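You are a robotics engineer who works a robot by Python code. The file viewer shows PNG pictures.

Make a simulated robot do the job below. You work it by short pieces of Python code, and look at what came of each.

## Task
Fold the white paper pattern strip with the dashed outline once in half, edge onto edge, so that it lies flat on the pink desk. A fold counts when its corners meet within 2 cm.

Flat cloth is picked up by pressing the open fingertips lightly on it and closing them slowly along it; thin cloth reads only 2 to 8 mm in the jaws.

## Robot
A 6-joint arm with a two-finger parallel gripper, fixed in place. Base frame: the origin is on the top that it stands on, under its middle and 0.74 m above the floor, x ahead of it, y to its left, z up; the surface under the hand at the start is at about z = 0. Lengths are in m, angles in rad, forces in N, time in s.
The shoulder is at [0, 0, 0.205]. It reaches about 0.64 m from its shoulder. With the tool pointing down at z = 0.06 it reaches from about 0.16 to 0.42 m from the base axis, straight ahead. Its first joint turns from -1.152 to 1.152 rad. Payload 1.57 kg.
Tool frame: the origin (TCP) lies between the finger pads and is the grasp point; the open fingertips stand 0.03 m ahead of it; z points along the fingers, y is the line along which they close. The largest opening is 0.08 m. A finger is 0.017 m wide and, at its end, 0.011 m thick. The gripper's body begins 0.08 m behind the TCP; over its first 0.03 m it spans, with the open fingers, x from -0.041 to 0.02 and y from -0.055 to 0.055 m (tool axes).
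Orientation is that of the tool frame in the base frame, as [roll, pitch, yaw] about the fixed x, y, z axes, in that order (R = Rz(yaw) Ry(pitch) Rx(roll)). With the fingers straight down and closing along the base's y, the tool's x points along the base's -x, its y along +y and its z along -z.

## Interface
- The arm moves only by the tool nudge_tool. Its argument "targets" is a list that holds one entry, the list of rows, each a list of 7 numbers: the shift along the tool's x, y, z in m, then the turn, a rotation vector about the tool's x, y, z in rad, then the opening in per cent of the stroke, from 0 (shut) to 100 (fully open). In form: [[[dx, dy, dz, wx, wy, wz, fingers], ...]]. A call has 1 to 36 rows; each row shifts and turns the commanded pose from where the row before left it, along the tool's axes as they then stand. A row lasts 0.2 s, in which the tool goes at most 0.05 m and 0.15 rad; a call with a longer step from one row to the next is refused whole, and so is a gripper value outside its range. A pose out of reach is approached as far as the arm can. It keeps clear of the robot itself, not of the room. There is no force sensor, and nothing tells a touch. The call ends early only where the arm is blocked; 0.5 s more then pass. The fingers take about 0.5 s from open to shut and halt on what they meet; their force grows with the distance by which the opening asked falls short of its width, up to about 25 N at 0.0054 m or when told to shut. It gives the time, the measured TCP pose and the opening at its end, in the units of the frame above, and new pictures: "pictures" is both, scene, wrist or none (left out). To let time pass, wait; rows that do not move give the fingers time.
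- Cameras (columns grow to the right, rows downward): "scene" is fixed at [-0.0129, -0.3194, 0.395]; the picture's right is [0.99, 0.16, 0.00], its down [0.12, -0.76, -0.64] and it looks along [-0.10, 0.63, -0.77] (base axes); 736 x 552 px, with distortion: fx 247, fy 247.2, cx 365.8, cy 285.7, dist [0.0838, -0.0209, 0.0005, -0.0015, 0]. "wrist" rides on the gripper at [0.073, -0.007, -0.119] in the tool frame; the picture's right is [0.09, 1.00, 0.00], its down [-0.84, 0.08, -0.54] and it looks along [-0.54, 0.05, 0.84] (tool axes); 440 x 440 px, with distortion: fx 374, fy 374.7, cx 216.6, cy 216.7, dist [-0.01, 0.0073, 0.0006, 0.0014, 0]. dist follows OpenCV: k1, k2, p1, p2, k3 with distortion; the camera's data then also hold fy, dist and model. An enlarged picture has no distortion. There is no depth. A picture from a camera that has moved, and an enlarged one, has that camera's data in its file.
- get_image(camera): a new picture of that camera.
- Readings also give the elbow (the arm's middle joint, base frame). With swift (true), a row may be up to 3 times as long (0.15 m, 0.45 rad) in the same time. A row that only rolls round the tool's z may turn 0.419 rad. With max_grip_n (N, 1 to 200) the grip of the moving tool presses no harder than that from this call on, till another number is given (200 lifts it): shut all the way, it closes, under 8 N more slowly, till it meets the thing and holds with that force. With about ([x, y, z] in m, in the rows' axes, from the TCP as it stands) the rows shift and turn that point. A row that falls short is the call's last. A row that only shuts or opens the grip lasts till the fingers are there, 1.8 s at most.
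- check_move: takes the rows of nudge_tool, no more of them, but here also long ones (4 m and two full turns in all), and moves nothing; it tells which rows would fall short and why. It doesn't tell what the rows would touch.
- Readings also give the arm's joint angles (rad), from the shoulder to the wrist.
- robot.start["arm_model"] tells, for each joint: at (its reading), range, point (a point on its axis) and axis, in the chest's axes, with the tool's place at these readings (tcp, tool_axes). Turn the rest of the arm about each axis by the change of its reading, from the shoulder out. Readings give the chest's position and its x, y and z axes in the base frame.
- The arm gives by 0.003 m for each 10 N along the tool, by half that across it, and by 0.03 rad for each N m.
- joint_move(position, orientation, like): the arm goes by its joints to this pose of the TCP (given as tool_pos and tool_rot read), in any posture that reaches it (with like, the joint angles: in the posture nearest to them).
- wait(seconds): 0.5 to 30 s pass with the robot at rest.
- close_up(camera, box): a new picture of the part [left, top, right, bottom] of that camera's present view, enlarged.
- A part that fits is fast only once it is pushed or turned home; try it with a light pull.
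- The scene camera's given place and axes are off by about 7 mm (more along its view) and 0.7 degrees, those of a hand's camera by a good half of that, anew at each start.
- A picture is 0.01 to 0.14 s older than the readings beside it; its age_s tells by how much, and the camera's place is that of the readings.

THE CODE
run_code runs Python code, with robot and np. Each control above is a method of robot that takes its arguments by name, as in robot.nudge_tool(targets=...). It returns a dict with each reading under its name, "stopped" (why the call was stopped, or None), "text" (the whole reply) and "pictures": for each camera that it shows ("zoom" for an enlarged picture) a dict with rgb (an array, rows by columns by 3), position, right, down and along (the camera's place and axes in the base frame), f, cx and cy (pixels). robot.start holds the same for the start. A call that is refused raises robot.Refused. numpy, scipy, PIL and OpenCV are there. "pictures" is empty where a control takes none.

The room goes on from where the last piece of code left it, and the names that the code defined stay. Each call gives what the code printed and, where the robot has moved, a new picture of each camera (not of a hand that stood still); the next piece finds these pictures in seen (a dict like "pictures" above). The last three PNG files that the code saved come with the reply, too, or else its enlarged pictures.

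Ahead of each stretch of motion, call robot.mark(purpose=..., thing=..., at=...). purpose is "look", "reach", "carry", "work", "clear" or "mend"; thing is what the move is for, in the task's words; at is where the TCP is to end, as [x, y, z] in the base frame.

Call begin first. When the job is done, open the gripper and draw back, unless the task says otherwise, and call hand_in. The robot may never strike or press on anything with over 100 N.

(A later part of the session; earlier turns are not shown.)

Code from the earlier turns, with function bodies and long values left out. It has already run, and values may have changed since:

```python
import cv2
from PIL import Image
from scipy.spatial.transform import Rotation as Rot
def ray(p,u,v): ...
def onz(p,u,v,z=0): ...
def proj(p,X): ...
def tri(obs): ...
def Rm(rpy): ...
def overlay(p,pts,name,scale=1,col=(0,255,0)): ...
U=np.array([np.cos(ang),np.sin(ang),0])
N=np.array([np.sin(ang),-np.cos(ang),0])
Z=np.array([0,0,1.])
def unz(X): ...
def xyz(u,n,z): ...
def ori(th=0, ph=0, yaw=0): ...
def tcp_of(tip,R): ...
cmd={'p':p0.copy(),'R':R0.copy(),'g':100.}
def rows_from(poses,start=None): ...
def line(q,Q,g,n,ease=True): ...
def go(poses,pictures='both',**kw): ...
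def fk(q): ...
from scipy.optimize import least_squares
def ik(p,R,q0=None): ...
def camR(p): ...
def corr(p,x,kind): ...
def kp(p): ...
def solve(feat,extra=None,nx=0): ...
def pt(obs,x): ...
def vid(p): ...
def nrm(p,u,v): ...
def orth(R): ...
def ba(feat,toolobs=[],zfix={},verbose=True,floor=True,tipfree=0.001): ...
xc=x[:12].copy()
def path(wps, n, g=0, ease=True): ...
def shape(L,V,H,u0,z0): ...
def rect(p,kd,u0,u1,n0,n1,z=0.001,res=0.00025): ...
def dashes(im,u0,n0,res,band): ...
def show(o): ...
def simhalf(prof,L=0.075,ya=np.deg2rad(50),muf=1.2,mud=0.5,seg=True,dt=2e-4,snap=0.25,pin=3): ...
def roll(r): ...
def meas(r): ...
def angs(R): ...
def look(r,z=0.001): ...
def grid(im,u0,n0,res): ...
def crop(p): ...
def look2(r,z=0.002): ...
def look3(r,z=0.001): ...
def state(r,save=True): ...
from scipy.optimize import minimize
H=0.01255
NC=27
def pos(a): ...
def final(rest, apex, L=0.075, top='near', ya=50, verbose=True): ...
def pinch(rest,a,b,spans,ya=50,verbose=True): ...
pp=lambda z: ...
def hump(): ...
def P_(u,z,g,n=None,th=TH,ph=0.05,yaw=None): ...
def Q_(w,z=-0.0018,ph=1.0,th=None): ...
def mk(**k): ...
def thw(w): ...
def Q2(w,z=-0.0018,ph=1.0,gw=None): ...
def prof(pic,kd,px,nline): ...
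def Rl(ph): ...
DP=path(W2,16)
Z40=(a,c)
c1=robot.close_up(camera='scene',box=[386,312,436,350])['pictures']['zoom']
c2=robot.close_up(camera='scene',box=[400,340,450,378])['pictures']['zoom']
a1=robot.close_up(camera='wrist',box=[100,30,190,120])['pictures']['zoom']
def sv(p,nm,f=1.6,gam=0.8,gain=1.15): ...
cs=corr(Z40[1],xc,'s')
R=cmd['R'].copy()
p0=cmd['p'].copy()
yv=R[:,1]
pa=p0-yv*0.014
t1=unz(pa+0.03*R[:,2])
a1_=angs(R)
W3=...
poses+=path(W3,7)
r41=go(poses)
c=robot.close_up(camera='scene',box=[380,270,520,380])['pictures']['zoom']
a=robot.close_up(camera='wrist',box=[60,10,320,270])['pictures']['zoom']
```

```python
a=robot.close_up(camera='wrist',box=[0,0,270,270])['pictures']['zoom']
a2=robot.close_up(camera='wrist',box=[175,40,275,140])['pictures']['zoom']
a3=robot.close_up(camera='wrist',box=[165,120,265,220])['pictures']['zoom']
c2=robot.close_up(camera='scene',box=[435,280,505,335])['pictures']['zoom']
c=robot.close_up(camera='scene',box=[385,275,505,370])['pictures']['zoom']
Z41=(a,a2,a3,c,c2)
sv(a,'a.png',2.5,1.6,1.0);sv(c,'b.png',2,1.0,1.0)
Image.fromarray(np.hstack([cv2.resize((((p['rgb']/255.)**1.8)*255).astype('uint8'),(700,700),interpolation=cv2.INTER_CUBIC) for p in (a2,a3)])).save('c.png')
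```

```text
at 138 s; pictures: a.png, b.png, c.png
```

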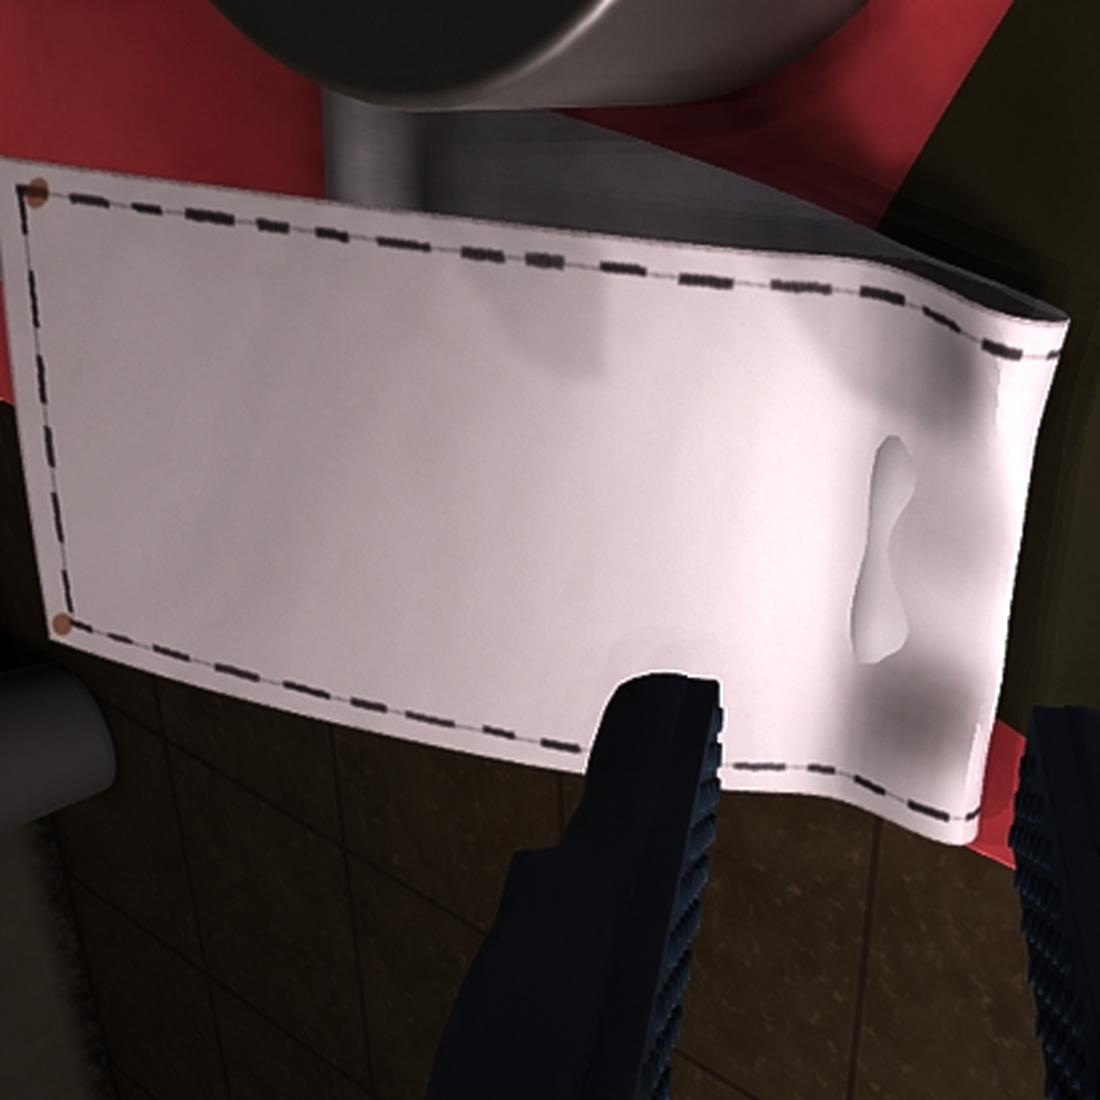

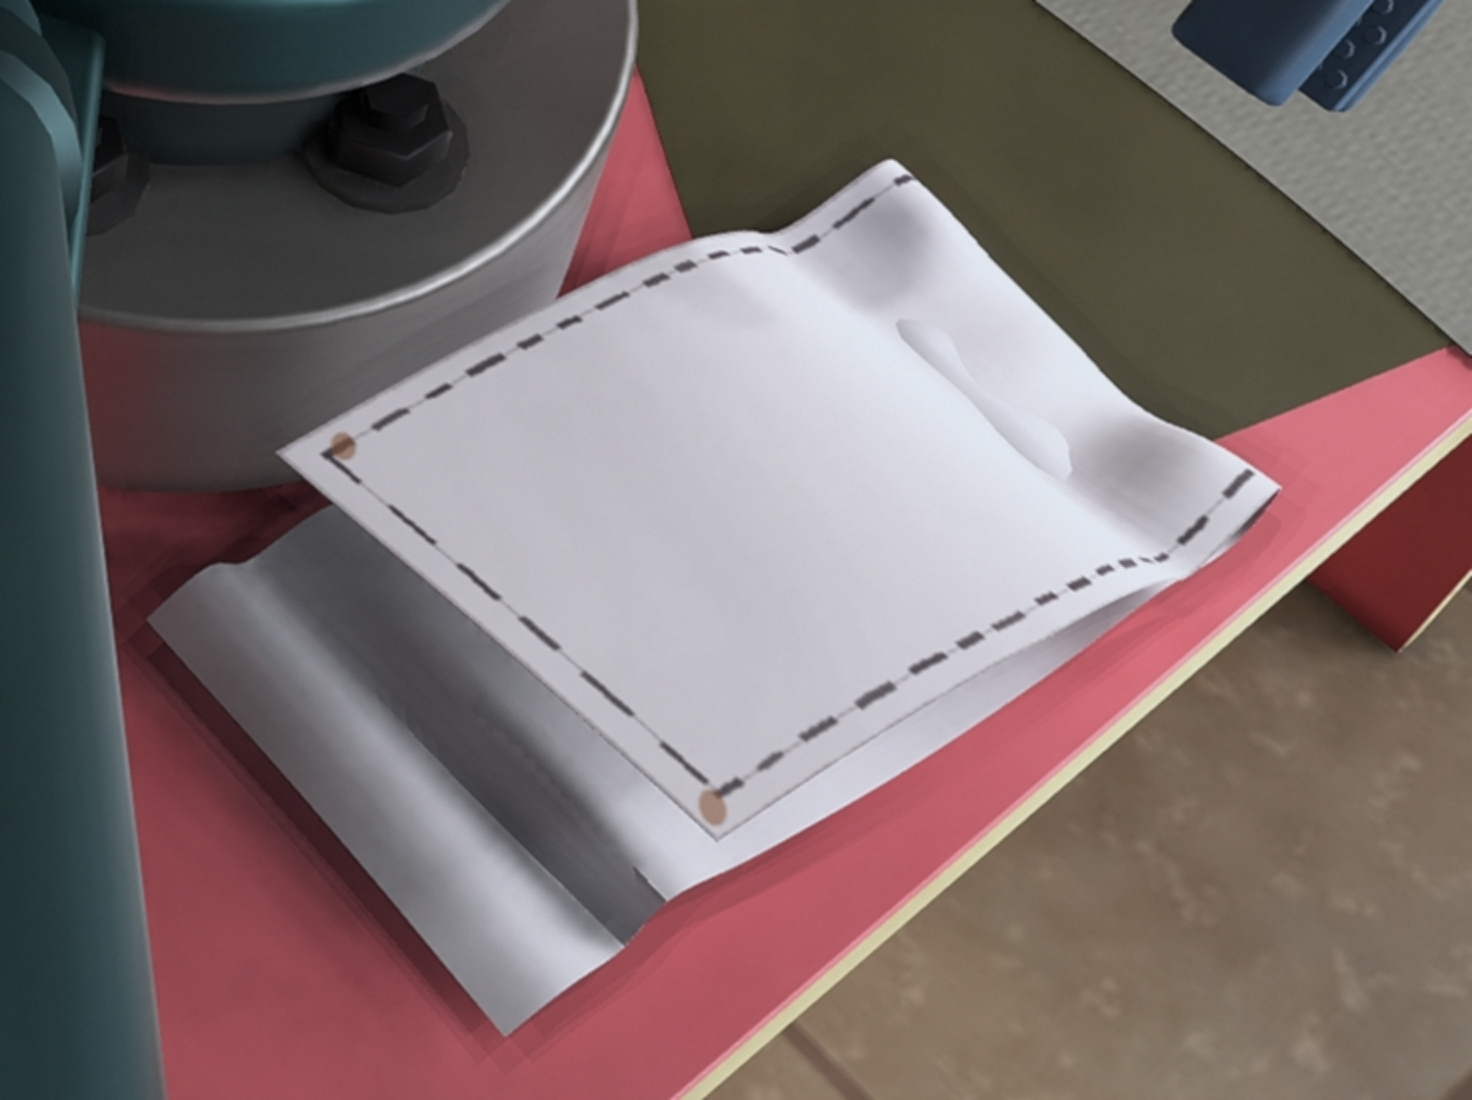

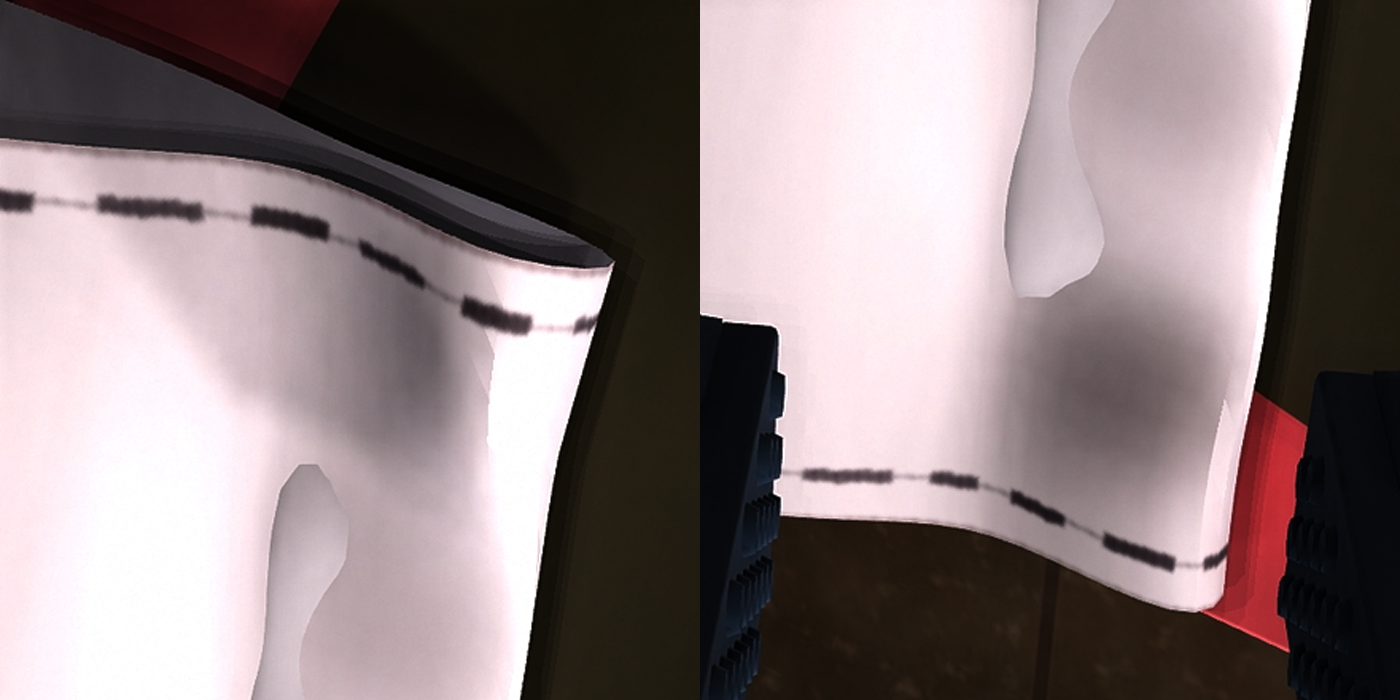

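```python
aw=corr(a,xc,'w');cs=corr(c,xc,'s')
Lw=[(37,192),(89,200),(147,208),(209,216),(272,225),(332,235),(404,244),(482,255),(544,261),(622,269),(706,281),(800,288),(882,295),(941,319),(1002,350),(1055,355),(1070,320)]
Ls=[(343,445),(391,418),(438,392),(486,366),(530,343),(569,323),(612,301),(657,279),(686,266),(718,255),(751,250),(779,250),(805,244),(853,212),(903,180),(912,178),(891,159)]
print('left')
for i,ps in enumerate(Ls):
    best=[]
    for j,pw in enumerate(Lw):
        X,e=tri([(aw,pw[0]/2.5,pw[1]/2.5),(cs,ps[0]/2,ps[1]/2)])
        if abs(i-j)<=1: best.append((j,unz(X).round(4),round(e[0]*1e3,1)))
    print(i,best)
Rw=[(62,624),(82,627),(120,638),(171,653),(237,671),(307,688),(369,705),(430,719),(499,732),(560,746)]
Rs=[(712,805),(728,787),(769,761),(818,729),(875,695),(927,663),(971,641),(1007,622),(1046,600),(1079,581)]
print('right')
for pw,ps in zip(Rw,Rs):
    X,e=tri([(aw,pw[0]/2.5,pw[1]/2.5),(cs,ps[0]/2,ps[1]/2)]);print(unz(X).round(4),round(e[0]*1e3,1))
for pw,ps in (((760,766),(1128,562)),((822,769),(1145,560)),((822,769),(1160,559)),((869,784),(1160,559)),((869,784),(1192,530)),((929,812),(1192,530)),((929,812),(1238,485)),((974,816),(1238,485)),((975,840),(1281,490)),((893,437),(905,320)),((868,662),(1068,476))):
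    X,e=tri([(aw,pw[0]/2.5,pw[1]/2.5),(cs,ps[0]/2,ps[1]/2)]);print(pw,ps,unz(X).round(4),round(e[0]*1e3,1))
for nm,ps in (('bot -n',(147,621)),('bot +n',(505,1036)),('r26 +n',(624,946)),('r25 +n',(668,899))):
    o,d=ray(cs,ps[0]/2,ps[1]/2)
    print(nm,[unz(o+d*(z-o[2])/d[2]).round(4) for z in (0.001,0.005,0.01,0.015)])
```

```text
left
0 [(0, array([-0.0566,  0.0925,  0.0639]), np.float64(0.7)), (1, array([-0.0534,  0.092 ,  0.0585]), np.float64(0.8))]
1 [(0, array([-0.0502,  0.0928,  0.0665]), np.float64(2.2)), (1, array([-0.0469,  0.0922,  0.0613]), np.float64(0.7)), (2, array([-0.0432,  0.0915,  0.0553]), np.float64(0.8))]
2 [(1, array([-0.0407,  0.0925,  0.064 ]), np.float64(2.2)), (2, array([-0.0369,  0.0919,  0.0582]), np.float64(0.7)), (3, array([-0.0328,  0.0911,  0.0518]), np.float64(0.9))]
3 [(2, array([-0.0306,  0.0922,  0.0611]), np.float64(2.3)), (3, array([-0.0264,  0.0915,  0.0549]), np.float64(0.8)), (4, array([-0.0221,  0.0907,  0.0485]), np.float64(0.9))]
4 [(3, array([-0.0207,  0.0919,  0.0578]), np.float64(2.3)), (4, array([-0.0164,  0.0912,  0.0515]), np.float64(0.7)), (5, array([-0.0122,  0.0906,  0.0456]), np.float64(0.9))]
5 [(4, array([-0.0114,  0.0916,  0.0542]), np.float64(2.2)), (5, array([-0.0072,  0.091 ,  0.0484]), np.float64(0.6)), (6, array([-0.002 ,  0.0901,  0.0411]), np.float64(1.2))]
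6 [(5, array([-0.0018,  0.0915,  0.0515]), np.float64(2.3)), (6, array([0.0034, 0.0906, 0.0445]), np.float64(0.6)), (7, array([0.0093, 0.0897, 0.0367]), np.float64(1.4))]
7 [(6, array([0.0089, 0.0912, 0.0478]), np.float64(2.4)), (7, array([0.0147, 0.0904, 0.0404]), np.float64(0.5)), (8, array([0.0194, 0.0895, 0.0342]), np.float64(0.8))]
8 [(7, array([0.018 , 0.0909, 0.0426]), np.float64(1.8)), (8, array([0.0228, 0.09  , 0.0366]), np.float64(0.5)), (9, array([0.0289, 0.0889, 0.0289]), np.float64(1.2))]
9 [(8, array([0.0261, 0.0908, 0.0389]), np.float64(2.1)), (9, array([0.0322, 0.0897, 0.0314]), np.float64(0.5)), (10, array([0.0389, 0.0887, 0.0232]), np.float64(1.6))]
10 [(9, array([0.035 , 0.0909, 0.0333]), np.float64(2.4)), (10, array([0.0417, 0.09  , 0.0253]), np.float64(0.4)), (11, array([0.0495, 0.0885, 0.0159]), np.float64(1.4))]
11 [(10, array([0.0437, 0.0913, 0.0266]), np.float64(2.3)), (11, array([0.0514, 0.0899, 0.0173]), np.float64(0.5)), (12, array([0.0583, 0.0886, 0.0091]), np.float64(1.2))]
12 [(11, array([0.0537, 0.0908, 0.0193]), np.float64(2.0)), (12, array([0.0606, 0.0895, 0.0112]), np.float64(0.4)), (13, array([0.0657, 0.0899, 0.0056]), np.float64(1.9))]
13 [(12, array([0.0662, 0.09  , 0.0175]), np.float64(2.6)), (13, array([0.0712, 0.0903, 0.0122]), np.float64(0.3)), (14, array([0.0766, 0.091 , 0.0068]), np.float64(2.4))]
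14 [(13, array([0.0767, 0.0908, 0.0189]), np.float64(2.7)), (14, array([0.082 , 0.0915, 0.0137]), np.float64(0.1)), (15, array([0.0865, 0.0908, 0.0088]), np.float64(0.9))]
15 [(14, array([0.0827, 0.0919, 0.0144]), np.float64(0.7)), (15, array([0.0872, 0.0911, 0.0096]), np.float64(0.3)), (16, array([0.0881, 0.0888, 0.0076]), np.float64(1.6))]
16 [(15, array([0.0872, 0.0888, 0.011 ]), np.float64(2.4)), (16, array([0.0881, 0.0864, 0.009 ]), np.float64(0.6))]
right
[-0.0608  0.1598  0.0719] 0.5
[-0.0567  0.1592  0.0706] 0.3
[-0.0488  0.1594  0.0683] 0.5
[-0.0388  0.1595  0.0653] 0.4
[-0.0267  0.1599  0.0611] 0.5
[-0.0146  0.1601  0.0564] 0.5
[-0.0045  0.1607  0.0521] 0.4
[0.0049 0.1611 0.0475] 0.3
[0.0155 0.1612 0.0425] 0.4
[0.0249 0.1614 0.0382] 0.2
(760, 766) (1128, 562) [0.049  0.1614 0.0182] 0.9
(822, 769) (1145, 560) [0.0564 0.1616 0.0115] 0.8
(822, 769) (1160, 559) [0.0572 0.1622 0.0122] 0.2
(869, 784) (1160, 559) [0.0624 0.1628 0.0069] 1.5
(869, 784) (1192, 530) [0.0661 0.1617 0.0112] 0.3
(929, 812) (1192, 530) [0.0729 0.1631 0.005 ] 2.6
(929, 812) (1238, 485) [0.0782 0.1612 0.0118] 0.1
(974, 816) (1238, 485) [0.0829 0.1611 0.0067] 0.7
(975, 840) (1281, 490) [0.0852 0.165  0.0086] 0.5
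(893, 437) (905, 320) [0.0632 0.1086 0.0092] 0.7
(868, 662) (1068, 476) [0.0613 0.1435 0.0079] 0.3
bot -n [array([-0.0676,  0.0745,  0.001 ]), array([-0.0694,  0.076 ,  0.005 ]), array([-0.0715,  0.0778,  0.01  ]), array([-0.0737,  0.0797,  0.015 ])]
bot +n [array([-0.0704,  0.1537,  0.001 ]), array([-0.0721,  0.1544,  0.005 ]), array([-0.0743,  0.1552,  0.01  ]), array([-0.0764,  0.156 ,  0.015 ])]
r26 +n [array([-0.0475,  0.1545,  0.001 ]), array([-0.0494,  0.1552,  0.005 ]), array([-0.0519,  0.156 ,  0.01  ]), array([-0.0543,  0.1568,  0.015 ])]
r25 +n [array([-0.0372,  0.1534,  0.001 ]), array([-0.0393,  0.154 ,  0.005 ]), array([-0.0418,  0.1549,  0.01  ]), array([-0.0444,  0.1557,  0.015 ])]
at 138 s; pictures: none, as the robot has not moved
```

```python
print(H,NC)
# chain from near end (row 0) to far end (row 27); printed side on the left of travel => mountain = clockwise
def chain(rest,phi0,anchor,Lb=0.092,clamp=None,floor=0.0015,fix=None):
    r=np.deg2rad(rest[1:-1]);k=Lb**3/H;w=np.ones(NC+1)*H;w[[0,-1]]=H/2
    def XY(x):
        X=np.vstack([[0,0],np.cumsum(H*np.c_[np.cos(x[2:]),np.sin(x[2:])],0)]);return X+x[:2]*0.1
    def E(x):
        X=XY(x);th=-np.diff(x[2:])-r;e=.5*k*(th**2).sum()+(w*X[:,1]).sum();G=np.zeros_like(X);G[:,1]+=w
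        pen=np.minimum(X[:,1]-floor,0);e+=500*(pen**2).sum();G[:,1]+=1000*pen
        for i,P,wt in anchor:
            d=(X[i]-P)*wt;e+=500*(d**2).sum();G[i]+=1000*d*wt
        g=np.zeros_like(x);g[:2]=G.sum(0)*0.1;T=np.cumsum(G[::-1],0)[::-1][1:]
        g[2:]=H*(-np.sin(x[2:])*T[:,0]+np.cos(x[2:])*T[:,1]);g[2:-1]+=k*th;g[3:]-=k*th
        return e*100,g*100
    s=minimize(E,phi0,jac=True,method='L-BFGS-B',options=dict(maxiter=4000,ftol=1e-14,gtol=1e-8));return XY(s.x),s.x
def init(rest,X0,a0): return np.r_[np.array(X0)*10,np.deg2rad(a0-np.r_[0,np.cumsum(rest[1:-1])])]
def rs_(r10,r11,r13,r14,r16,r12=0,r15=0):
    r=mk(r10=r10,r11=r11,r12=r12,r13=r13,r14=r14,r15=r15,r16=r16);r[23:27]=[-8,-30,65,-40];return r
obsS=np.array([6.5,27,48,69,90,101,112,125,136.5,147,158])*1e-3
obs=np.array([[-0.0577,0.068],[-0.0379,0.0617],[-0.0173,0.0545],[0.002,0.047],[0.0215,0.0385],[0.031,0.033],[0.040,0.0265],[0.050,0.018],[0.059,0.0117],[0.069,0.0117],[0.080,0.0128]])
def cur(p):
    r=rs_(*p[:5]);x0=init(rs_(-6,-38,92,105,-18),(-0.06,0.07),-25)
    return chain(r,x0,[(27,np.array([-0.07,0]),np.array([1,0]))],Lb=p[5]/1000)
def res(p):
    X,_=cur(p);s=np.arange(NC+1)*H;M=np.c_[np.interp(obsS,s,X[:,0]),np.interp(obsS,s,X[:,1])]
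    return np.r_[(M-obs).ravel()*1e3,(X[16,1]-0.008)*1e3,(p[5]-92)*0.1]
s=least_squares(res,[-13,-48,80,85,-25,92],diff_step=0.02);print(s.x.round(1),np.abs(s.fun).max());PF=s.x
X,xf=cur(PF);print((X*1e3).round().T)
def side(pitch,slope,flip=False,yaw=0):
    # slope: elevation of the held half toward the fold (deg); pitch: fingers point down by this
    m=xyz(-np.sin(np.deg2rad(slope)),0,np.cos(np.deg2rad(slope)));z=-N;y=-m if flip else m
    R=np.stack([np.cross(y,z),y,z],1);R=Rot.from_rotvec(U*np.deg2rad(-pitch)).as_matrix()@R
    return Rot.from_rotvec(Z*np.deg2rad(yaw)).as_matrix()@R
print(unz(side(20,-35)[:,2]))
q0=np.array(r41['joint angles'])
for flip in (False,True):
  for (u,n,z,sl) in ((0.028,0.12,0.033,-35),(0.05,0.12,0.08,0),(0.07,0.12,0.13,40),(0.02,0.12,0.07,45)):
    for pitch in (0,10,20):
        R=side(pitch,sl,flip);qq=q0.copy();qq[0]=-0.6;qq[4]=0;qq[6]=-1.5 if flip else 1.5
        q=ik(tcp_of(xyz(u,n,z),R),R,qq);print(flip,z,pitch,q.round(2))
```

```text
0.01255 27
[ -3.9 -63.2  72.9  96.9 -47.3  90. ] 1.1705591493719538
[[-63. -51. -39. -27. -15.  -3.   8.  20.  31.  41.  51.  60.  73.  85.
   87.  75.  63.  51.  39.  26.  13.   1. -11. -24. -36. -48. -57. -70.]
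 [ 70.  66.  62.  58.  54.  49.  44.  39.  33.  26.  18.  10.  13.  14.
    1.   4.   8.   4.   2.   1.   1.   2.   4.   6.   7.   1.   9.   9.]]
[ 0.     -0.9397 -0.342 ]
False 0.033 0 [ 0.59  1.62 -0.    0.8   0.24  2.28 -0.8 ]
False 0.033 10 [ 0.59  1.41 -0.    1.06  0.21  2.05 -0.83]
False 0.033 20 [ 0.59  1.21  0.    1.29  0.19  1.85 -0.84]
False 0.08 0 [ 0.54  1.42  0.    0.99  0.32  2.28 -1.36]
False 0.08 10 [ 0.53  1.24 -0.    1.16  0.28  2.12 -1.38]
False 0.08 20 [ 0.53  1.06 -0.    1.33  0.26  1.95 -1.38]
False 0.13 0 [ 0.49  1.24 -0.    1.08  0.42  2.35 -1.97]
False 0.13 10 [ 0.48  1.08  0.    1.18  0.37  2.23 -1.98]
False 0.13 20 [ 0.47  0.92 -0.    1.3   0.33  2.1  -1.99]
False 0.07 0 [ 0.62  1.45 -0.    1.01  0.21  2.25 -2.22]
False 0.07 10 [ 0.61  1.26  0.    1.19  0.19  2.08 -2.23]
False 0.07 20 [ 0.61  1.08  0.    1.37  0.17  1.91 -2.24]
True 0.033 0 [ 0.6   1.62  0.    0.8   0.24  2.28 -3.94]
True 0.033 10 [ 0.59  1.41 -0.    1.06  0.21  2.05 -3.97]
True 0.033 20 [ 0.59  1.21  0.    1.29  0.19  1.85 -3.98]
True 0.08 0 [ 0.54  1.42 -0.    0.99  0.32  2.28 -4.5 ]
True 0.08 10 [ 0.53  1.24 -0.    1.16  0.28  2.12 -4.52]
True 0.08 20 [ 0.53  1.06  0.    1.33  0.26  1.95 -4.53]
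True 0.13 0 [ 0.49  1.24 -0.    1.08  0.41  2.35 -5.11]
True 0.13 10 [ 0.48  1.08 -0.    1.18  0.37  2.23 -5.13]
True 0.13 20 [ 0.47  0.92  0.    1.3   0.33  2.1  -5.13]
True 0.07 0 [ 0.82  2.14  0.   -0.54  2.72  3.17  3.5 ]
True 0.07 10 [ 0.61  1.26  0.    1.19  0.19  2.08 -5.38]
True 0.07 20 [ 0.61  1.08  0.    1.37  0.17  1.91 -5.38]
at 138 s; pictures: none, as the robot has not moved
```

```python
import matplotlib
matplotlib.use('Agg')
import matplotlib.pyplot as plt
fig,axs=plt.subplots(6,1,figsize=(10,13))
def flipped(r):
    # near half at the bottom: traverse from the far end
    rr=r[::-1].copy();x0=init(rs_(0,-5,90,100,-25)[::-1]*np.r_[np.zeros(8),np.ones(20)],(-0.06,0.02),0)
    return chain(rr,x0,[(27,np.array([-0.07,0]),np.array([1,0]))],Lb=0.09)[0]
for ax,(r11,r16) in zip(axs,((-20,-47),(0,-47),(15,-47),(30,-47),(0,-25),(0,0))):
    X=flipped(rs_(-4,r11,73,97,r16));ax.plot(*(X*1e3).T,'.-');ax.set_aspect('equal');ax.set_ylim(0,40);ax.grid();ax.set_title(f'r11 {r11} r16 {r16} d={((X[0]-X[-1])*1e3).round(1)} hmax {X[:,1].max()*1e3:.0f}')
plt.tight_layout();plt.savefig('a.png');plt.close()
```

```text
Traceback (most recent call last):
  File "code96", line 1, in <module>
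    import matplotlib
ModuleNotFoundError: No module named 'matplotlib'
at 138 s; pictures: none, as the robot has not moved
```

```python
def plot(items,x0=-0.1,x1=0.2,h=0.05,sc=4000,nm='a.png'):
    ims=[]
    for title,Xs in items:
        im=np.full((int(h*sc)+10,int((x1-x0)*sc),3),255,'uint8')
        for z in np.arange(0,h,0.01): cv2.line(im,(0,int((h-z)*sc)),(im.shape[1],int((h-z)*sc)),(210,210,210),1)
        for u in np.arange(x0,x1,0.05): cv2.line(im,(int((u-x0)*sc),0),(int((u-x0)*sc),im.shape[0]),(210,210,210),1)
        for X in Xs:
            P=np.c_[(X[:,0]-x0)*sc,(h-X[:,1])*sc].astype(np.int32);cv2.polylines(im,[P],False,(200,0,0),1,cv2.LINE_AA)
            for p in P: cv2.circle(im,tuple(map(int,p)),2,(0,0,200),-1)
        cv2.putText(im,title,(5,18),0,0.55,(0,0,0),1);ims.append(im)
    Image.fromarray(np.vstack(ims)).save(nm)
def flipped(r):
    rr=r[::-1].copy();x0=init(rs_(0,-5,90,100,-25)[::-1]*np.r_[np.zeros(8),np.ones(20)],(-0.06,0.02),0)
    return chain(rr,x0,[(27,np.array([-0.07,0]),np.array([1,0]))],Lb=0.09)[0]
it=[]
for (r11,r16) in ((-20,-47),(0,-47),(15,-47),(30,-47),(0,-25),(0,0)):
    X=flipped(rs_(-4,r11,73,97,r16));it.append((f'r11 {r11} r16 {r16} d={((X[0]-X[-1])*1e3).round(1)} hmax {X[:,1].max()*1e3:.0f}',[X]))
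for (r11,r16) in ((0,-47),(0,0)):
    X=cur([-4,r11,73,97,r16,90])[0];it.append((f'near top r11 {r11} r16 {r16} d={((X[0]-X[-1])*1e3).round(1)} hmax {X[:,1].max()*1e3:.0f}',[X]))
plot(it,h=0.035)
```

```text
at 138 s; pictures: a.png
```

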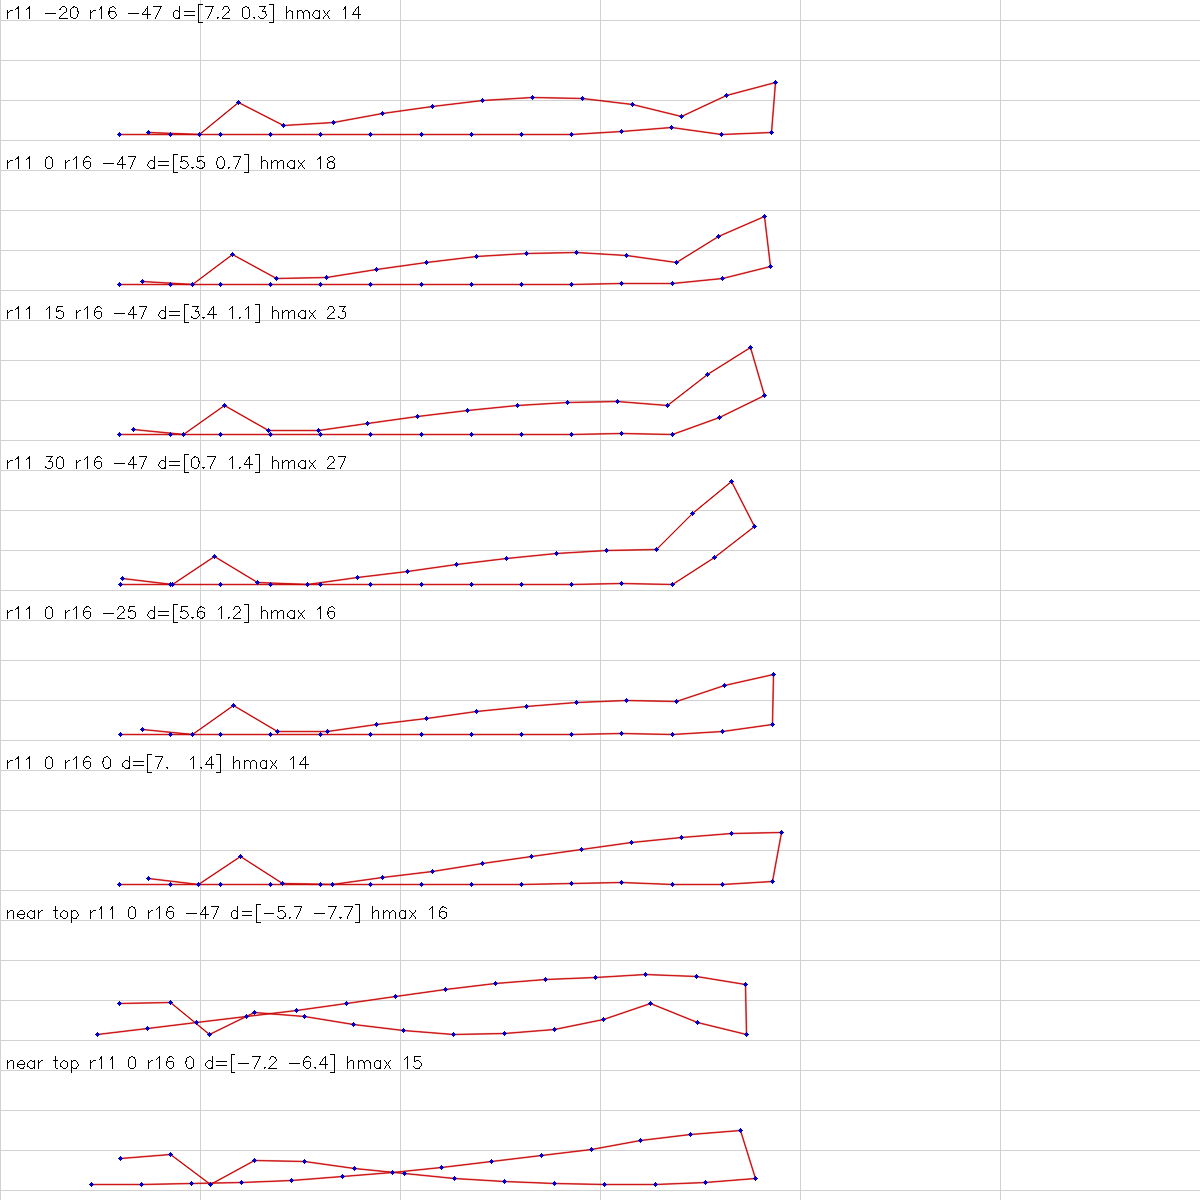

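```python
rest=rs_(*PF[:5])
def clampc(u,z,sl):
    t=np.array([np.cos(np.deg2rad(sl)),np.sin(np.deg2rad(sl))]);c=np.array([u,z]);return [(7,c-t*H/2,np.array([3,3])),(8,c+t*H/2,np.array([3,3]))]
KP=[(0.0255,0.036,-30),(0.032,0.065,-5),(0.045,0.10,25),(0.055,0.118,52),(0.052,0.10,55),(0.042,0.075,48),(0.032,0.055,36),(0.028,0.035,22)]
x=xf.copy();it=[]
for a_,b_ in zip(KP[:-1],KP[1:]):
    for s_ in (0.25,0.5,0.75,1):
        v=np.array(a_)+s_*(np.array(b_)-np.array(a_));X,x=chain(rest,x,clampc(*v),Lb=0.09)
    it.append(X);print(b_,'near end',X[0].round(3),'neck',X[11].round(3),X[16].round(3),'far end',X[-1].round(3))
Xt,_=chain(rest,x,[(13,X[13],np.array([1,0]))],Lb=0.09);print((Xt[9:19]*1e3).round().T)
plot([('',it[:4]),('',it[4:]+[Xt])],x0=-0.1,x1=0.25,h=0.19,sc=2800)
```

```text
(0.032, 0.065, -5) near end [-0.062  0.061] neck [0.072 0.049] [0.076 0.043] far end [-0.049  0.003]
(0.045, 0.1, 25) near end [-0.035  0.051] neck [0.088 0.107] [0.095 0.103] far end [0.014 0.001]
(0.055, 0.118, 52) near end [0.002 0.04 ] neck [0.091 0.141] [0.103 0.141] far end [0.156 0.018]
(0.052, 0.1, 55) near end [0.003 0.02 ] neck [0.087 0.125] [0.099 0.125] far end [0.154 0.003]
(0.042, 0.075, 48) near end [-0.017  0.001] neck [0.078 0.1  ] [0.091 0.101] far end [0.18  0.001]
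(0.032, 0.055, 36) near end [-0.045  0.001] neck [0.071 0.074] [0.087 0.076] far end [0.197 0.001]
(0.028, 0.035, 22) near end [-0.06   0.001] neck [0.07  0.047] [0.088 0.049] far end [0.211 0.001]
[[ 48.  60.  72.  74.  74.  86.  90.  94. 106. 119.]
 [  3.   4.   7.  20.  32.  36.  24.  13.   9.   6.]]
at 138 s; pictures: a.png
```

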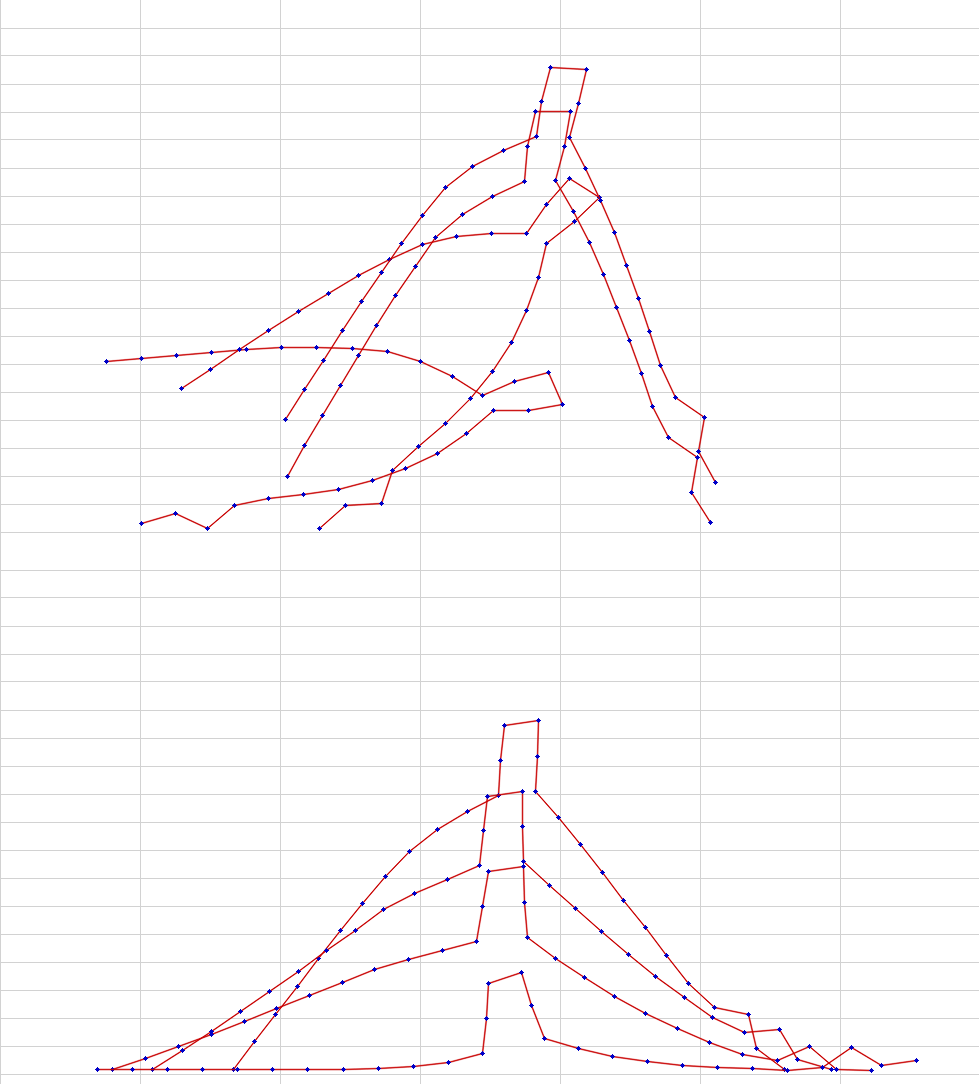

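```python
from scipy.spatial.transform import RotationSpline
from scipy.interpolate import CubicSpline,PchipInterpolator
def path2(wps,n,ease=True):
    T=np.array([w[0] for w in wps]);Rs=Rot.from_matrix([w[1] for w in wps]);G=np.array([w[2] for w in wps],float)
    d=np.r_[0,np.cumsum(np.linalg.norm(np.diff(T,axis=0),axis=1)+0.12*(Rs[:-1].inv()*Rs[1:]).magnitude()+1e-6)];d/=d[-1]
    cs=PchipInterpolator(d,T);rsp=RotationSpline(d,Rs);out=[]
    for i in range(1,n+1):
        s=i/n
        if ease: s=0.5*s+0.5*(3*s*s-2*s**3)
        R=rsp(s).as_matrix();out.append((tcp_of(cs(s),R),R,float(np.interp(s,d,G))))
    return out
def here(): return (cmd['p']+0.03*cmd['R'][:,2],cmd['R'].copy(),cmd['g'])
D=np.deg2rad
def pframe(sl,tilt=0,yaw=0):
    t=xyz(np.cos(D(sl)),0,np.sin(D(sl)));m=xyz(-np.sin(D(sl)),0,np.cos(D(sl)));F=np.stack([t,np.cross(m,t),m],1)
    return Rot.from_rotvec(Z*D(yaw)).as_matrix()@Rot.from_rotvec(U*D(-tilt)).as_matrix()@F
def minrot(a,b):
    ax=np.cross(a,b);return Rot.from_rotvec(ax/np.linalg.norm(ax)*np.arctan2(np.linalg.norm(ax),a@b)).as_matrix()
be,pt_=20,15
F0=pframe(-30);m=F0[:,2];zt=xyz(-np.sin(D(be))*np.cos(D(pt_)),-np.cos(D(be))*np.cos(D(pt_)),-np.sin(D(pt_)))
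yt=-(m-(m@zt)*zt);yt/=np.linalg.norm(yt);RG=np.stack([np.cross(yt,zt),yt,zt],1)
Ft=RG.T@minrot(m,-yt)@F0
def Rp(sl,tilt,yaw=0): return pframe(sl,tilt,yaw)@Ft.T
f=least_squares(lambda v:Rot.from_matrix(Rp(*v).T@RG).as_rotvec(),[-30,20,0]);print('paper frame after closing',f.x.round(1));FG=f.x
Pp=xyz(0.021,0.131,0.0392)      # point on the paper under the fingertip
zp=zt-(zt@m)*m;zp/=np.linalg.norm(zp)
tipG=Pp+yt*0.0035
tipE=tipG-zp*0.052
print('grip',unz(tipG),'entry',unz(tipE))
h=here();Rmid=RotationSpline([0,1],Rot.from_matrix([h[1],RG]))(0.55).as_matrix()
AP=path2([h,(xyz(0.075,0.175,0.068),Rmid,34),(tipE,RG,30)],16)
def chk(poses,q):
    for p,R,g in poses:
        q=ik(p,R,q);cam=unz(p+R@np.array([0.073,-0.007,-0.119]));low=min(unz(p+R@np.array([a,b,-0.08]))[2] for a in(-0.041,0.02) for b in(-0.055,0.055))
        print(unz(p+0.03*R[:,2]).round(3),'q',q.round(2),'cam',cam.round(3),'body low %.3f n %.3f'%(low,unz(p-0.08*R[:,2])[1]))
    return q
q=chk(AP,np.array(r41['joint angles']));print(robot.check_move(targets=[rows_from(AP)])['text'])
q=chk([(tcp_of(tipG,RG),RG,30)],q)
for (u,n,z,sl,tl) in ((0.028,0.128,0.05,FG[0],FG[1]),(0.04,0.12,0.07,-3,22),(0.055,0.112,0.10,25,22),(0.065,0.108,0.12,52,21),(0.062,0.11,0.10,55,16),(0.055,0.116,0.075,48,13),(0.05,0.12,0.055,38,12)):
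    R=Rp(sl,tl);q=chk([(tcp_of(xyz(u,n,z),R),R,0)],q)
```

```text
paper frame after closing [-28.   19.8  11.1]
grip [0.0196 0.1323 0.0363] entry [0.0272 0.1836 0.0319]
[0.101 0.129 0.062] q [-0.44  0.58  0.    1.89 -0.2   1.35  1.38] cam [0.195 0.061 0.18 ] body low 0.111 n 0.133
[0.099 0.135 0.063] q [-0.39  0.64  0.    1.8  -0.19  1.42  1.4 ] cam [0.203 0.074 0.178] body low 0.108 n 0.144
[0.097 0.141 0.065] q [-0.33  0.71 -0.    1.71 -0.18  1.5   1.42] cam [0.211 0.09  0.174] body low 0.103 n 0.157
[0.094 0.148 0.066] q [-0.27  0.79 -0.    1.59 -0.17  1.59  1.45] cam [0.219 0.108 0.168] body low 0.098 n 0.171
[0.091 0.155 0.067] q [-0.21  0.87 -0.    1.47 -0.17  1.69  1.49] cam [0.225 0.129 0.161] body low 0.091 n 0.186
[0.087 0.161 0.068] q [-0.14  0.96  0.    1.34 -0.15  1.79  1.53] cam [0.229 0.15  0.153] body low 0.084 n 0.202
[0.082 0.168 0.068] q [-0.08  1.06 -0.    1.2  -0.14  1.89  1.58] cam [0.23  0.173 0.143] body low 0.077 n 0.217
[0.077 0.173 0.068] q [-0.01  1.15 -0.    1.05 -0.13  2.    1.64] cam [0.228 0.196 0.133] body low 0.070 n 0.231
[0.071 0.178 0.067] q [ 0.06  1.24 -0.    0.9  -0.11  2.11  1.7 ] cam [0.223 0.218 0.123] body low 0.063 n 0.245
[0.065 0.181 0.065] q [ 0.12  1.34  0.    0.75 -0.1   2.21  1.76] cam [0.215 0.237 0.11 ] body low 0.054 n 0.256
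[0.058 0.184 0.06 ] q [ 0.18  1.44 -0.    0.6  -0.08  2.3   1.83] cam [0.204 0.254 0.097] body low 0.044 n 0.265
[0.051 0.185 0.054] q [ 0.24  1.55 -0.    0.42 -0.06  2.41  1.89] cam [0.191 0.269 0.083] body low 0.035 n 0.271
[0.044 0.185 0.048] q [ 0.3   1.66  0.    0.23 -0.05  2.51  1.95] cam [0.178 0.281 0.07 ] body low 0.025 n 0.276
[0.038 0.185 0.042] q [ 0.34  1.68  0.    0.23 -0.02  2.5   2.02] cam [0.164 0.291 0.058] body low 0.017 n 0.280
[0.032 0.184 0.036] q [ 0.39  1.7   0.    0.22 -0.    2.5   2.08] cam [0.152 0.298 0.048] body low 0.010 n 0.282
[0.027 0.184 0.032] q [0.42 1.72 0.   0.22 0.01 2.49 2.12] cam [0.142 0.304 0.04 ] body low 0.005 n 0.283
would fall short: row 9, 10, 11, 12, 13, 14, 15, 16 (row 9: joint 5 at its end (1 is at the shoulder); short by 0.009 m and 0.122 rad; no clear posture reaches the last pose from here; it does with the tool turned by [-0.175, -0.471, -0.122] rad about the base axes)
[0.02  0.132 0.036] q [0.39 1.33 0.   1.12 0.04 2.   2.13] cam [0.134 0.252 0.045] body low 0.009 n 0.232
[0.028 0.128 0.05 ] q [0.49 1.28 0.   1.14 0.14 2.02 2.2 ] cam [0.117 0.268 0.058] body low 0.023 n 0.233
[0.04 0.12 0.07] q [0.43 1.07 0.   1.34 0.16 1.92 1.81] cam [0.138 0.244 0.122] body low 0.057 n 0.221
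[0.055 0.112 0.1  ] q [0.39 0.88 0.   1.46 0.21 1.9  1.37] cam [0.14  0.219 0.194] body low 0.089 n 0.210
[0.065 0.108 0.12 ] q [0.39 0.77 0.   1.5  0.26 1.92 0.94] cam [0.119 0.204 0.244] body low 0.114 n 0.204
[0.062 0.11  0.1  ] q [0.41 0.91 0.   1.44 0.25 1.92 0.84] cam [0.112 0.216 0.218] body low 0.084 n 0.210
[0.055 0.116 0.075] q [0.43 1.07 0.   1.33 0.23 1.94 0.93] cam [0.115 0.23  0.18 ] body low 0.049 n 0.218
[0.05  0.12  0.055] q [0.44 1.19 0.   1.23 0.21 1.96 1.09] cam [0.122 0.238 0.147] body low 0.024 n 0.224
at 138 s; pictures: scene, wrist
```

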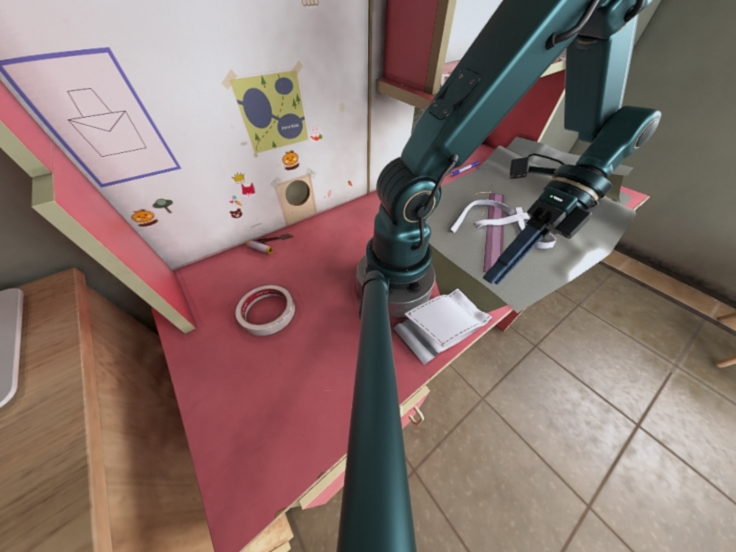

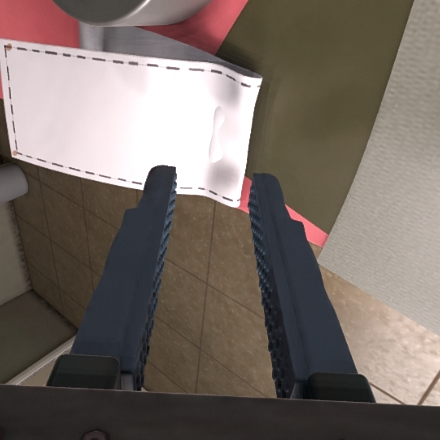

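```python
def Rg(be,p,sl=-30):
    m=pframe(sl)[:,2];z=xyz(-np.sin(D(be))*np.cos(D(p)),-np.cos(D(be))*np.cos(D(p)),-np.sin(D(p)))
    y=-(m-(m@z)*z);y/=np.linalg.norm(y);return np.stack([np.cross(y,z),y,z],1)
qs=np.array([0.39,1.1,0,1.3,0.04,1.8,2.13])
for be in (0,10,20,30):
    row=[]
    for (n,z) in ((0.18,0.045),(0.172,0.04),(0.16,0.038),(0.145,0.036),(0.132,0.035)):
        for p in np.arange(45,5,-0.5):
            R=Rg(be,p);q=ik(tcp_of(xyz(0.024,n,z),R),R,qs)
            if q[5]>1.98: break
        row.append((float(p+0.5),round(float(np.rad2deg(np.arcsin(-R[:,2]@pframe(-30)[:,2]))))))
    print(be,row)
```

```text
0 [(31.5, 26), (29.0, 24), (25.5, 21), (21.0, 18), (17.5, 15)]
10 [(31.0, 31), (28.5, 29), (25.5, 26), (21.0, 23), (17.5, 20)]
20 [(30.0, 35), (27.5, 33), (24.5, 31), (20.0, 27), (16.5, 24)]
30 [(28.0, 38), (25.5, 36), (22.0, 33), (18.0, 30), (14.5, 27)]
at 138 s; pictures: none, as the robot has not moved
```

```python
RG=Rg(20,17.5);RE=Rg(20,29.5);yt=RG[:,1];zt=RG[:,2]
Ft=RG.T@minrot(m,-yt)@F0
f=least_squares(lambda v:Rot.from_matrix(Rp(*v).T@RG).as_rotvec(),[-30,20,0]);print('paper frame after closing',f.x.round(1));FG=f.x
Xc,xf=cur(PF)
# paper cloud: top layer (with its twist) and bottom layer
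ss=np.linspace(0,NC,220);Pc=np.c_[np.interp(ss,np.arange(NC+1),Xc[:,0]),np.interp(ss,np.arange(NC+1),Xc[:,1])]
cloud=np.array([xyz(u-0.002*v*(s<13.5),0.1255+0.0395*v-(0.01*(s-14)/13 if s>14 else 0),z+(0.004*v*(1-s/13) if s<13 else 0)) for s,(u,z) in zip(ss,Pc) for v in np.linspace(-1,1,41)])
def clear(p,R,g):
    L=(cloud-p)@R;w=g/100*0.04;out=[]
    for sg in (-1,1):
        dx=np.maximum(np.abs(L[:,0])-0.0085,0);dz=np.maximum(L[:,2]-0.03,0);th_=np.where(L[:,2]>0.005,0.011,0.017);y=sg*L[:,1];dy=np.maximum(np.maximum(w-y,y-w-th_),0)
        out.append(np.sqrt(dx**2+dy**2+dz**2).min())
    return np.round(np.array(out)*1e3,1)
Pp=xyz(0.021,0.134,0.0392);tipG=Pp+yt*0.003
tipE=xyz(0.025,0.173,0.0385)
h=here();Rmid=RotationSpline([0,1],Rot.from_matrix([h[1],RE]))(0.55).as_matrix()
AP=path2([h,(xyz(0.07,0.166,0.06),Rmid,35),(tipE,RE,33)],14)
IN=path2([(tipE,RE,33),(tipG,RG,33)],6,ease=False)
q=np.array(r41['joint angles'])
for p,R,g in AP+IN:
    q=ik(p,R,q);print(unz(p+0.03*R[:,2]).round(3),'q',q.round(2),'clear up/low',clear(p,R,g))
print(robot.check_move(targets=[rows_from(AP+IN)])['text'])
```

```text
paper frame after closing [-28.6  21.7  12.3]
[0.1   0.128 0.06 ] q [-0.43  0.58  0.    1.9  -0.19  1.34  1.4 ] clear up/low [56.4 45.6]
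[0.097 0.134 0.06 ] q [-0.38  0.63  0.    1.83 -0.19  1.39  1.43] clear up/low [56.5 42.6]
[0.093 0.14  0.06 ] q [-0.32  0.7   0.    1.75 -0.17  1.45  1.47] clear up/low [56.5 38.5]
[0.089 0.146 0.06 ] q [-0.25  0.76 -0.    1.65 -0.16  1.53  1.53] clear up/low [56.5 33.8]
[0.084 0.152 0.06 ] q [-0.17  0.83  0.    1.55 -0.15  1.61  1.59] clear up/low [55.  30.1]
[0.078 0.158 0.06 ] q [-0.1   0.9  -0.    1.45 -0.13  1.69  1.66] clear up/low [52.7 27.5]
[0.072 0.164 0.06 ] q [-0.02  0.97 -0.    1.34 -0.11  1.77  1.73] clear up/low [50.4 25.9]
[0.067 0.169 0.06 ] q [ 0.06  1.03 -0.    1.24 -0.09  1.84  1.81] clear up/low [47.7 27.8]
[0.059 0.172 0.057] q [ 0.13  1.08 -0.    1.17 -0.07  1.89  1.88] clear up/low [42.9 28.9]
[0.052 0.174 0.054] q [ 0.2   1.12 -0.    1.12 -0.05  1.92  1.96] clear up/low [36.7 25.5]
[0.044 0.174 0.049] q [ 0.27  1.16 -0.    1.09 -0.03  1.94  2.03] clear up/low [29.8 20. ]
[0.036 0.174 0.045] q [ 0.33  1.18 -0.    1.07 -0.01  1.94  2.1 ] clear up/low [23.  16.4]
[0.03  0.174 0.041] q [ 0.38  1.19 -0.    1.07  0.    1.94  2.15] clear up/low [17.  16.2]
[0.025 0.173 0.038] q [ 0.42  1.2  -0.    1.06  0.01  1.93  2.19] clear up/low [12.3 17.9]
[0.024 0.167 0.038] q [ 0.42  1.21 -0.    1.08  0.02  1.94  2.18] clear up/low [11.9 13.2]
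[0.023 0.16  0.038] q [ 0.41  1.23 -0.    1.09  0.02  1.95  2.18] clear up/low [11.4 10.2]
[0.022 0.154 0.038] q [ 0.41  1.24 -0.    1.11  0.02  1.95  2.17] clear up/low [11.   7.7]
[0.022 0.148 0.037] q [ 0.4   1.26 -0.    1.12  0.03  1.96  2.16] clear up/low [10.6  5.5]
[0.021 0.142 0.037] q [ 0.4   1.28 -0.    1.14  0.03  1.96  2.15] clear up/low [10.2  3.6]
[0.02  0.135 0.037] q [ 0.4   1.29 -0.    1.15  0.04  1.96  2.14] clear up/low [9.8 2. ]
every row is in reach
at 138 s; pictures: scene, wrist
```

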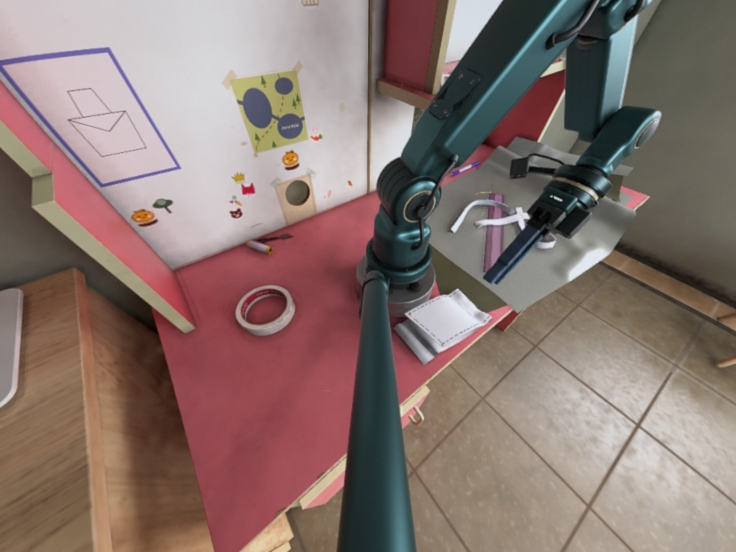

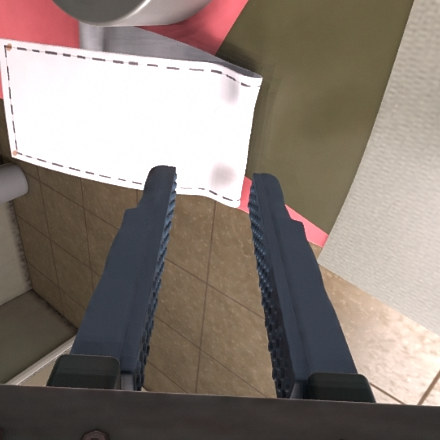

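```python
robot.mark(purpose='mend',thing='white paper pattern strip',at=list(map(float,IN[-1][0])))
r42=go(AP+IN[:1])
c=robot.close_up(camera='scene',box=[385,275,525,385])['pictures']['zoom']
```

```text
Traceback (most recent call last):
  File "code102", line 2, in <module>
    r42=go(AP+IN[:1])
  File "code4", line 31, in go
    r=robot.nudge_tool(targets=[rows_from(poses)],pictures=pictures,**kw)
Refused: row 6 steps farther than a row can; nothing moved
at 138 s; pictures: scene, wrist
```

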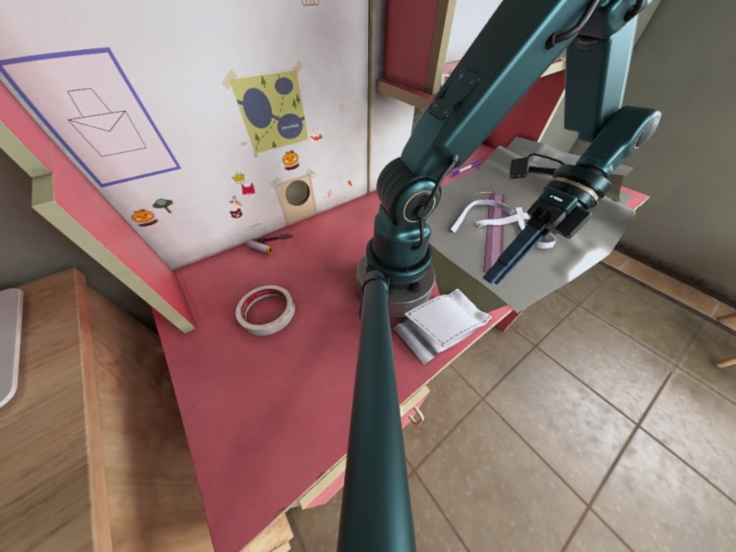

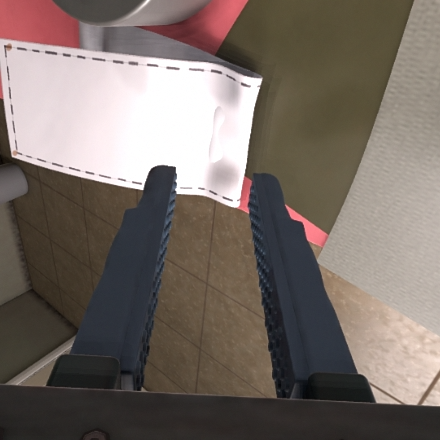

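```python
AP=[(p,R,33) for p,R,g in path2([h,(xyz(0.07,0.166,0.06),Rmid,33),(tipE,RE,33)],17)]
print(np.linalg.norm(np.array(rows_from(AP))[:,3:6],axis=1).max())
robot.mark(purpose='mend',thing='white paper pattern strip',at=list(map(float,IN[-1][0])))
r42=go(AP+IN[:1])
c=robot.close_up(camera='scene',box=[385,275,525,385])['pictures']['zoom']
```

```text
0.1270476688717641
t 142.4 stopped None w 0.0266 q [0.417, 1.213, 0.0, 1.072, 0.016, 1.944, 2.183]
 tip unz [0.0245 0.1679 0.04  ] err [0.0004 0.0011 0.0018] rot err [-0.0022  0.0022  0.0004]
at 142 s; pictures: scene, wrist, 259_zoom.png
```

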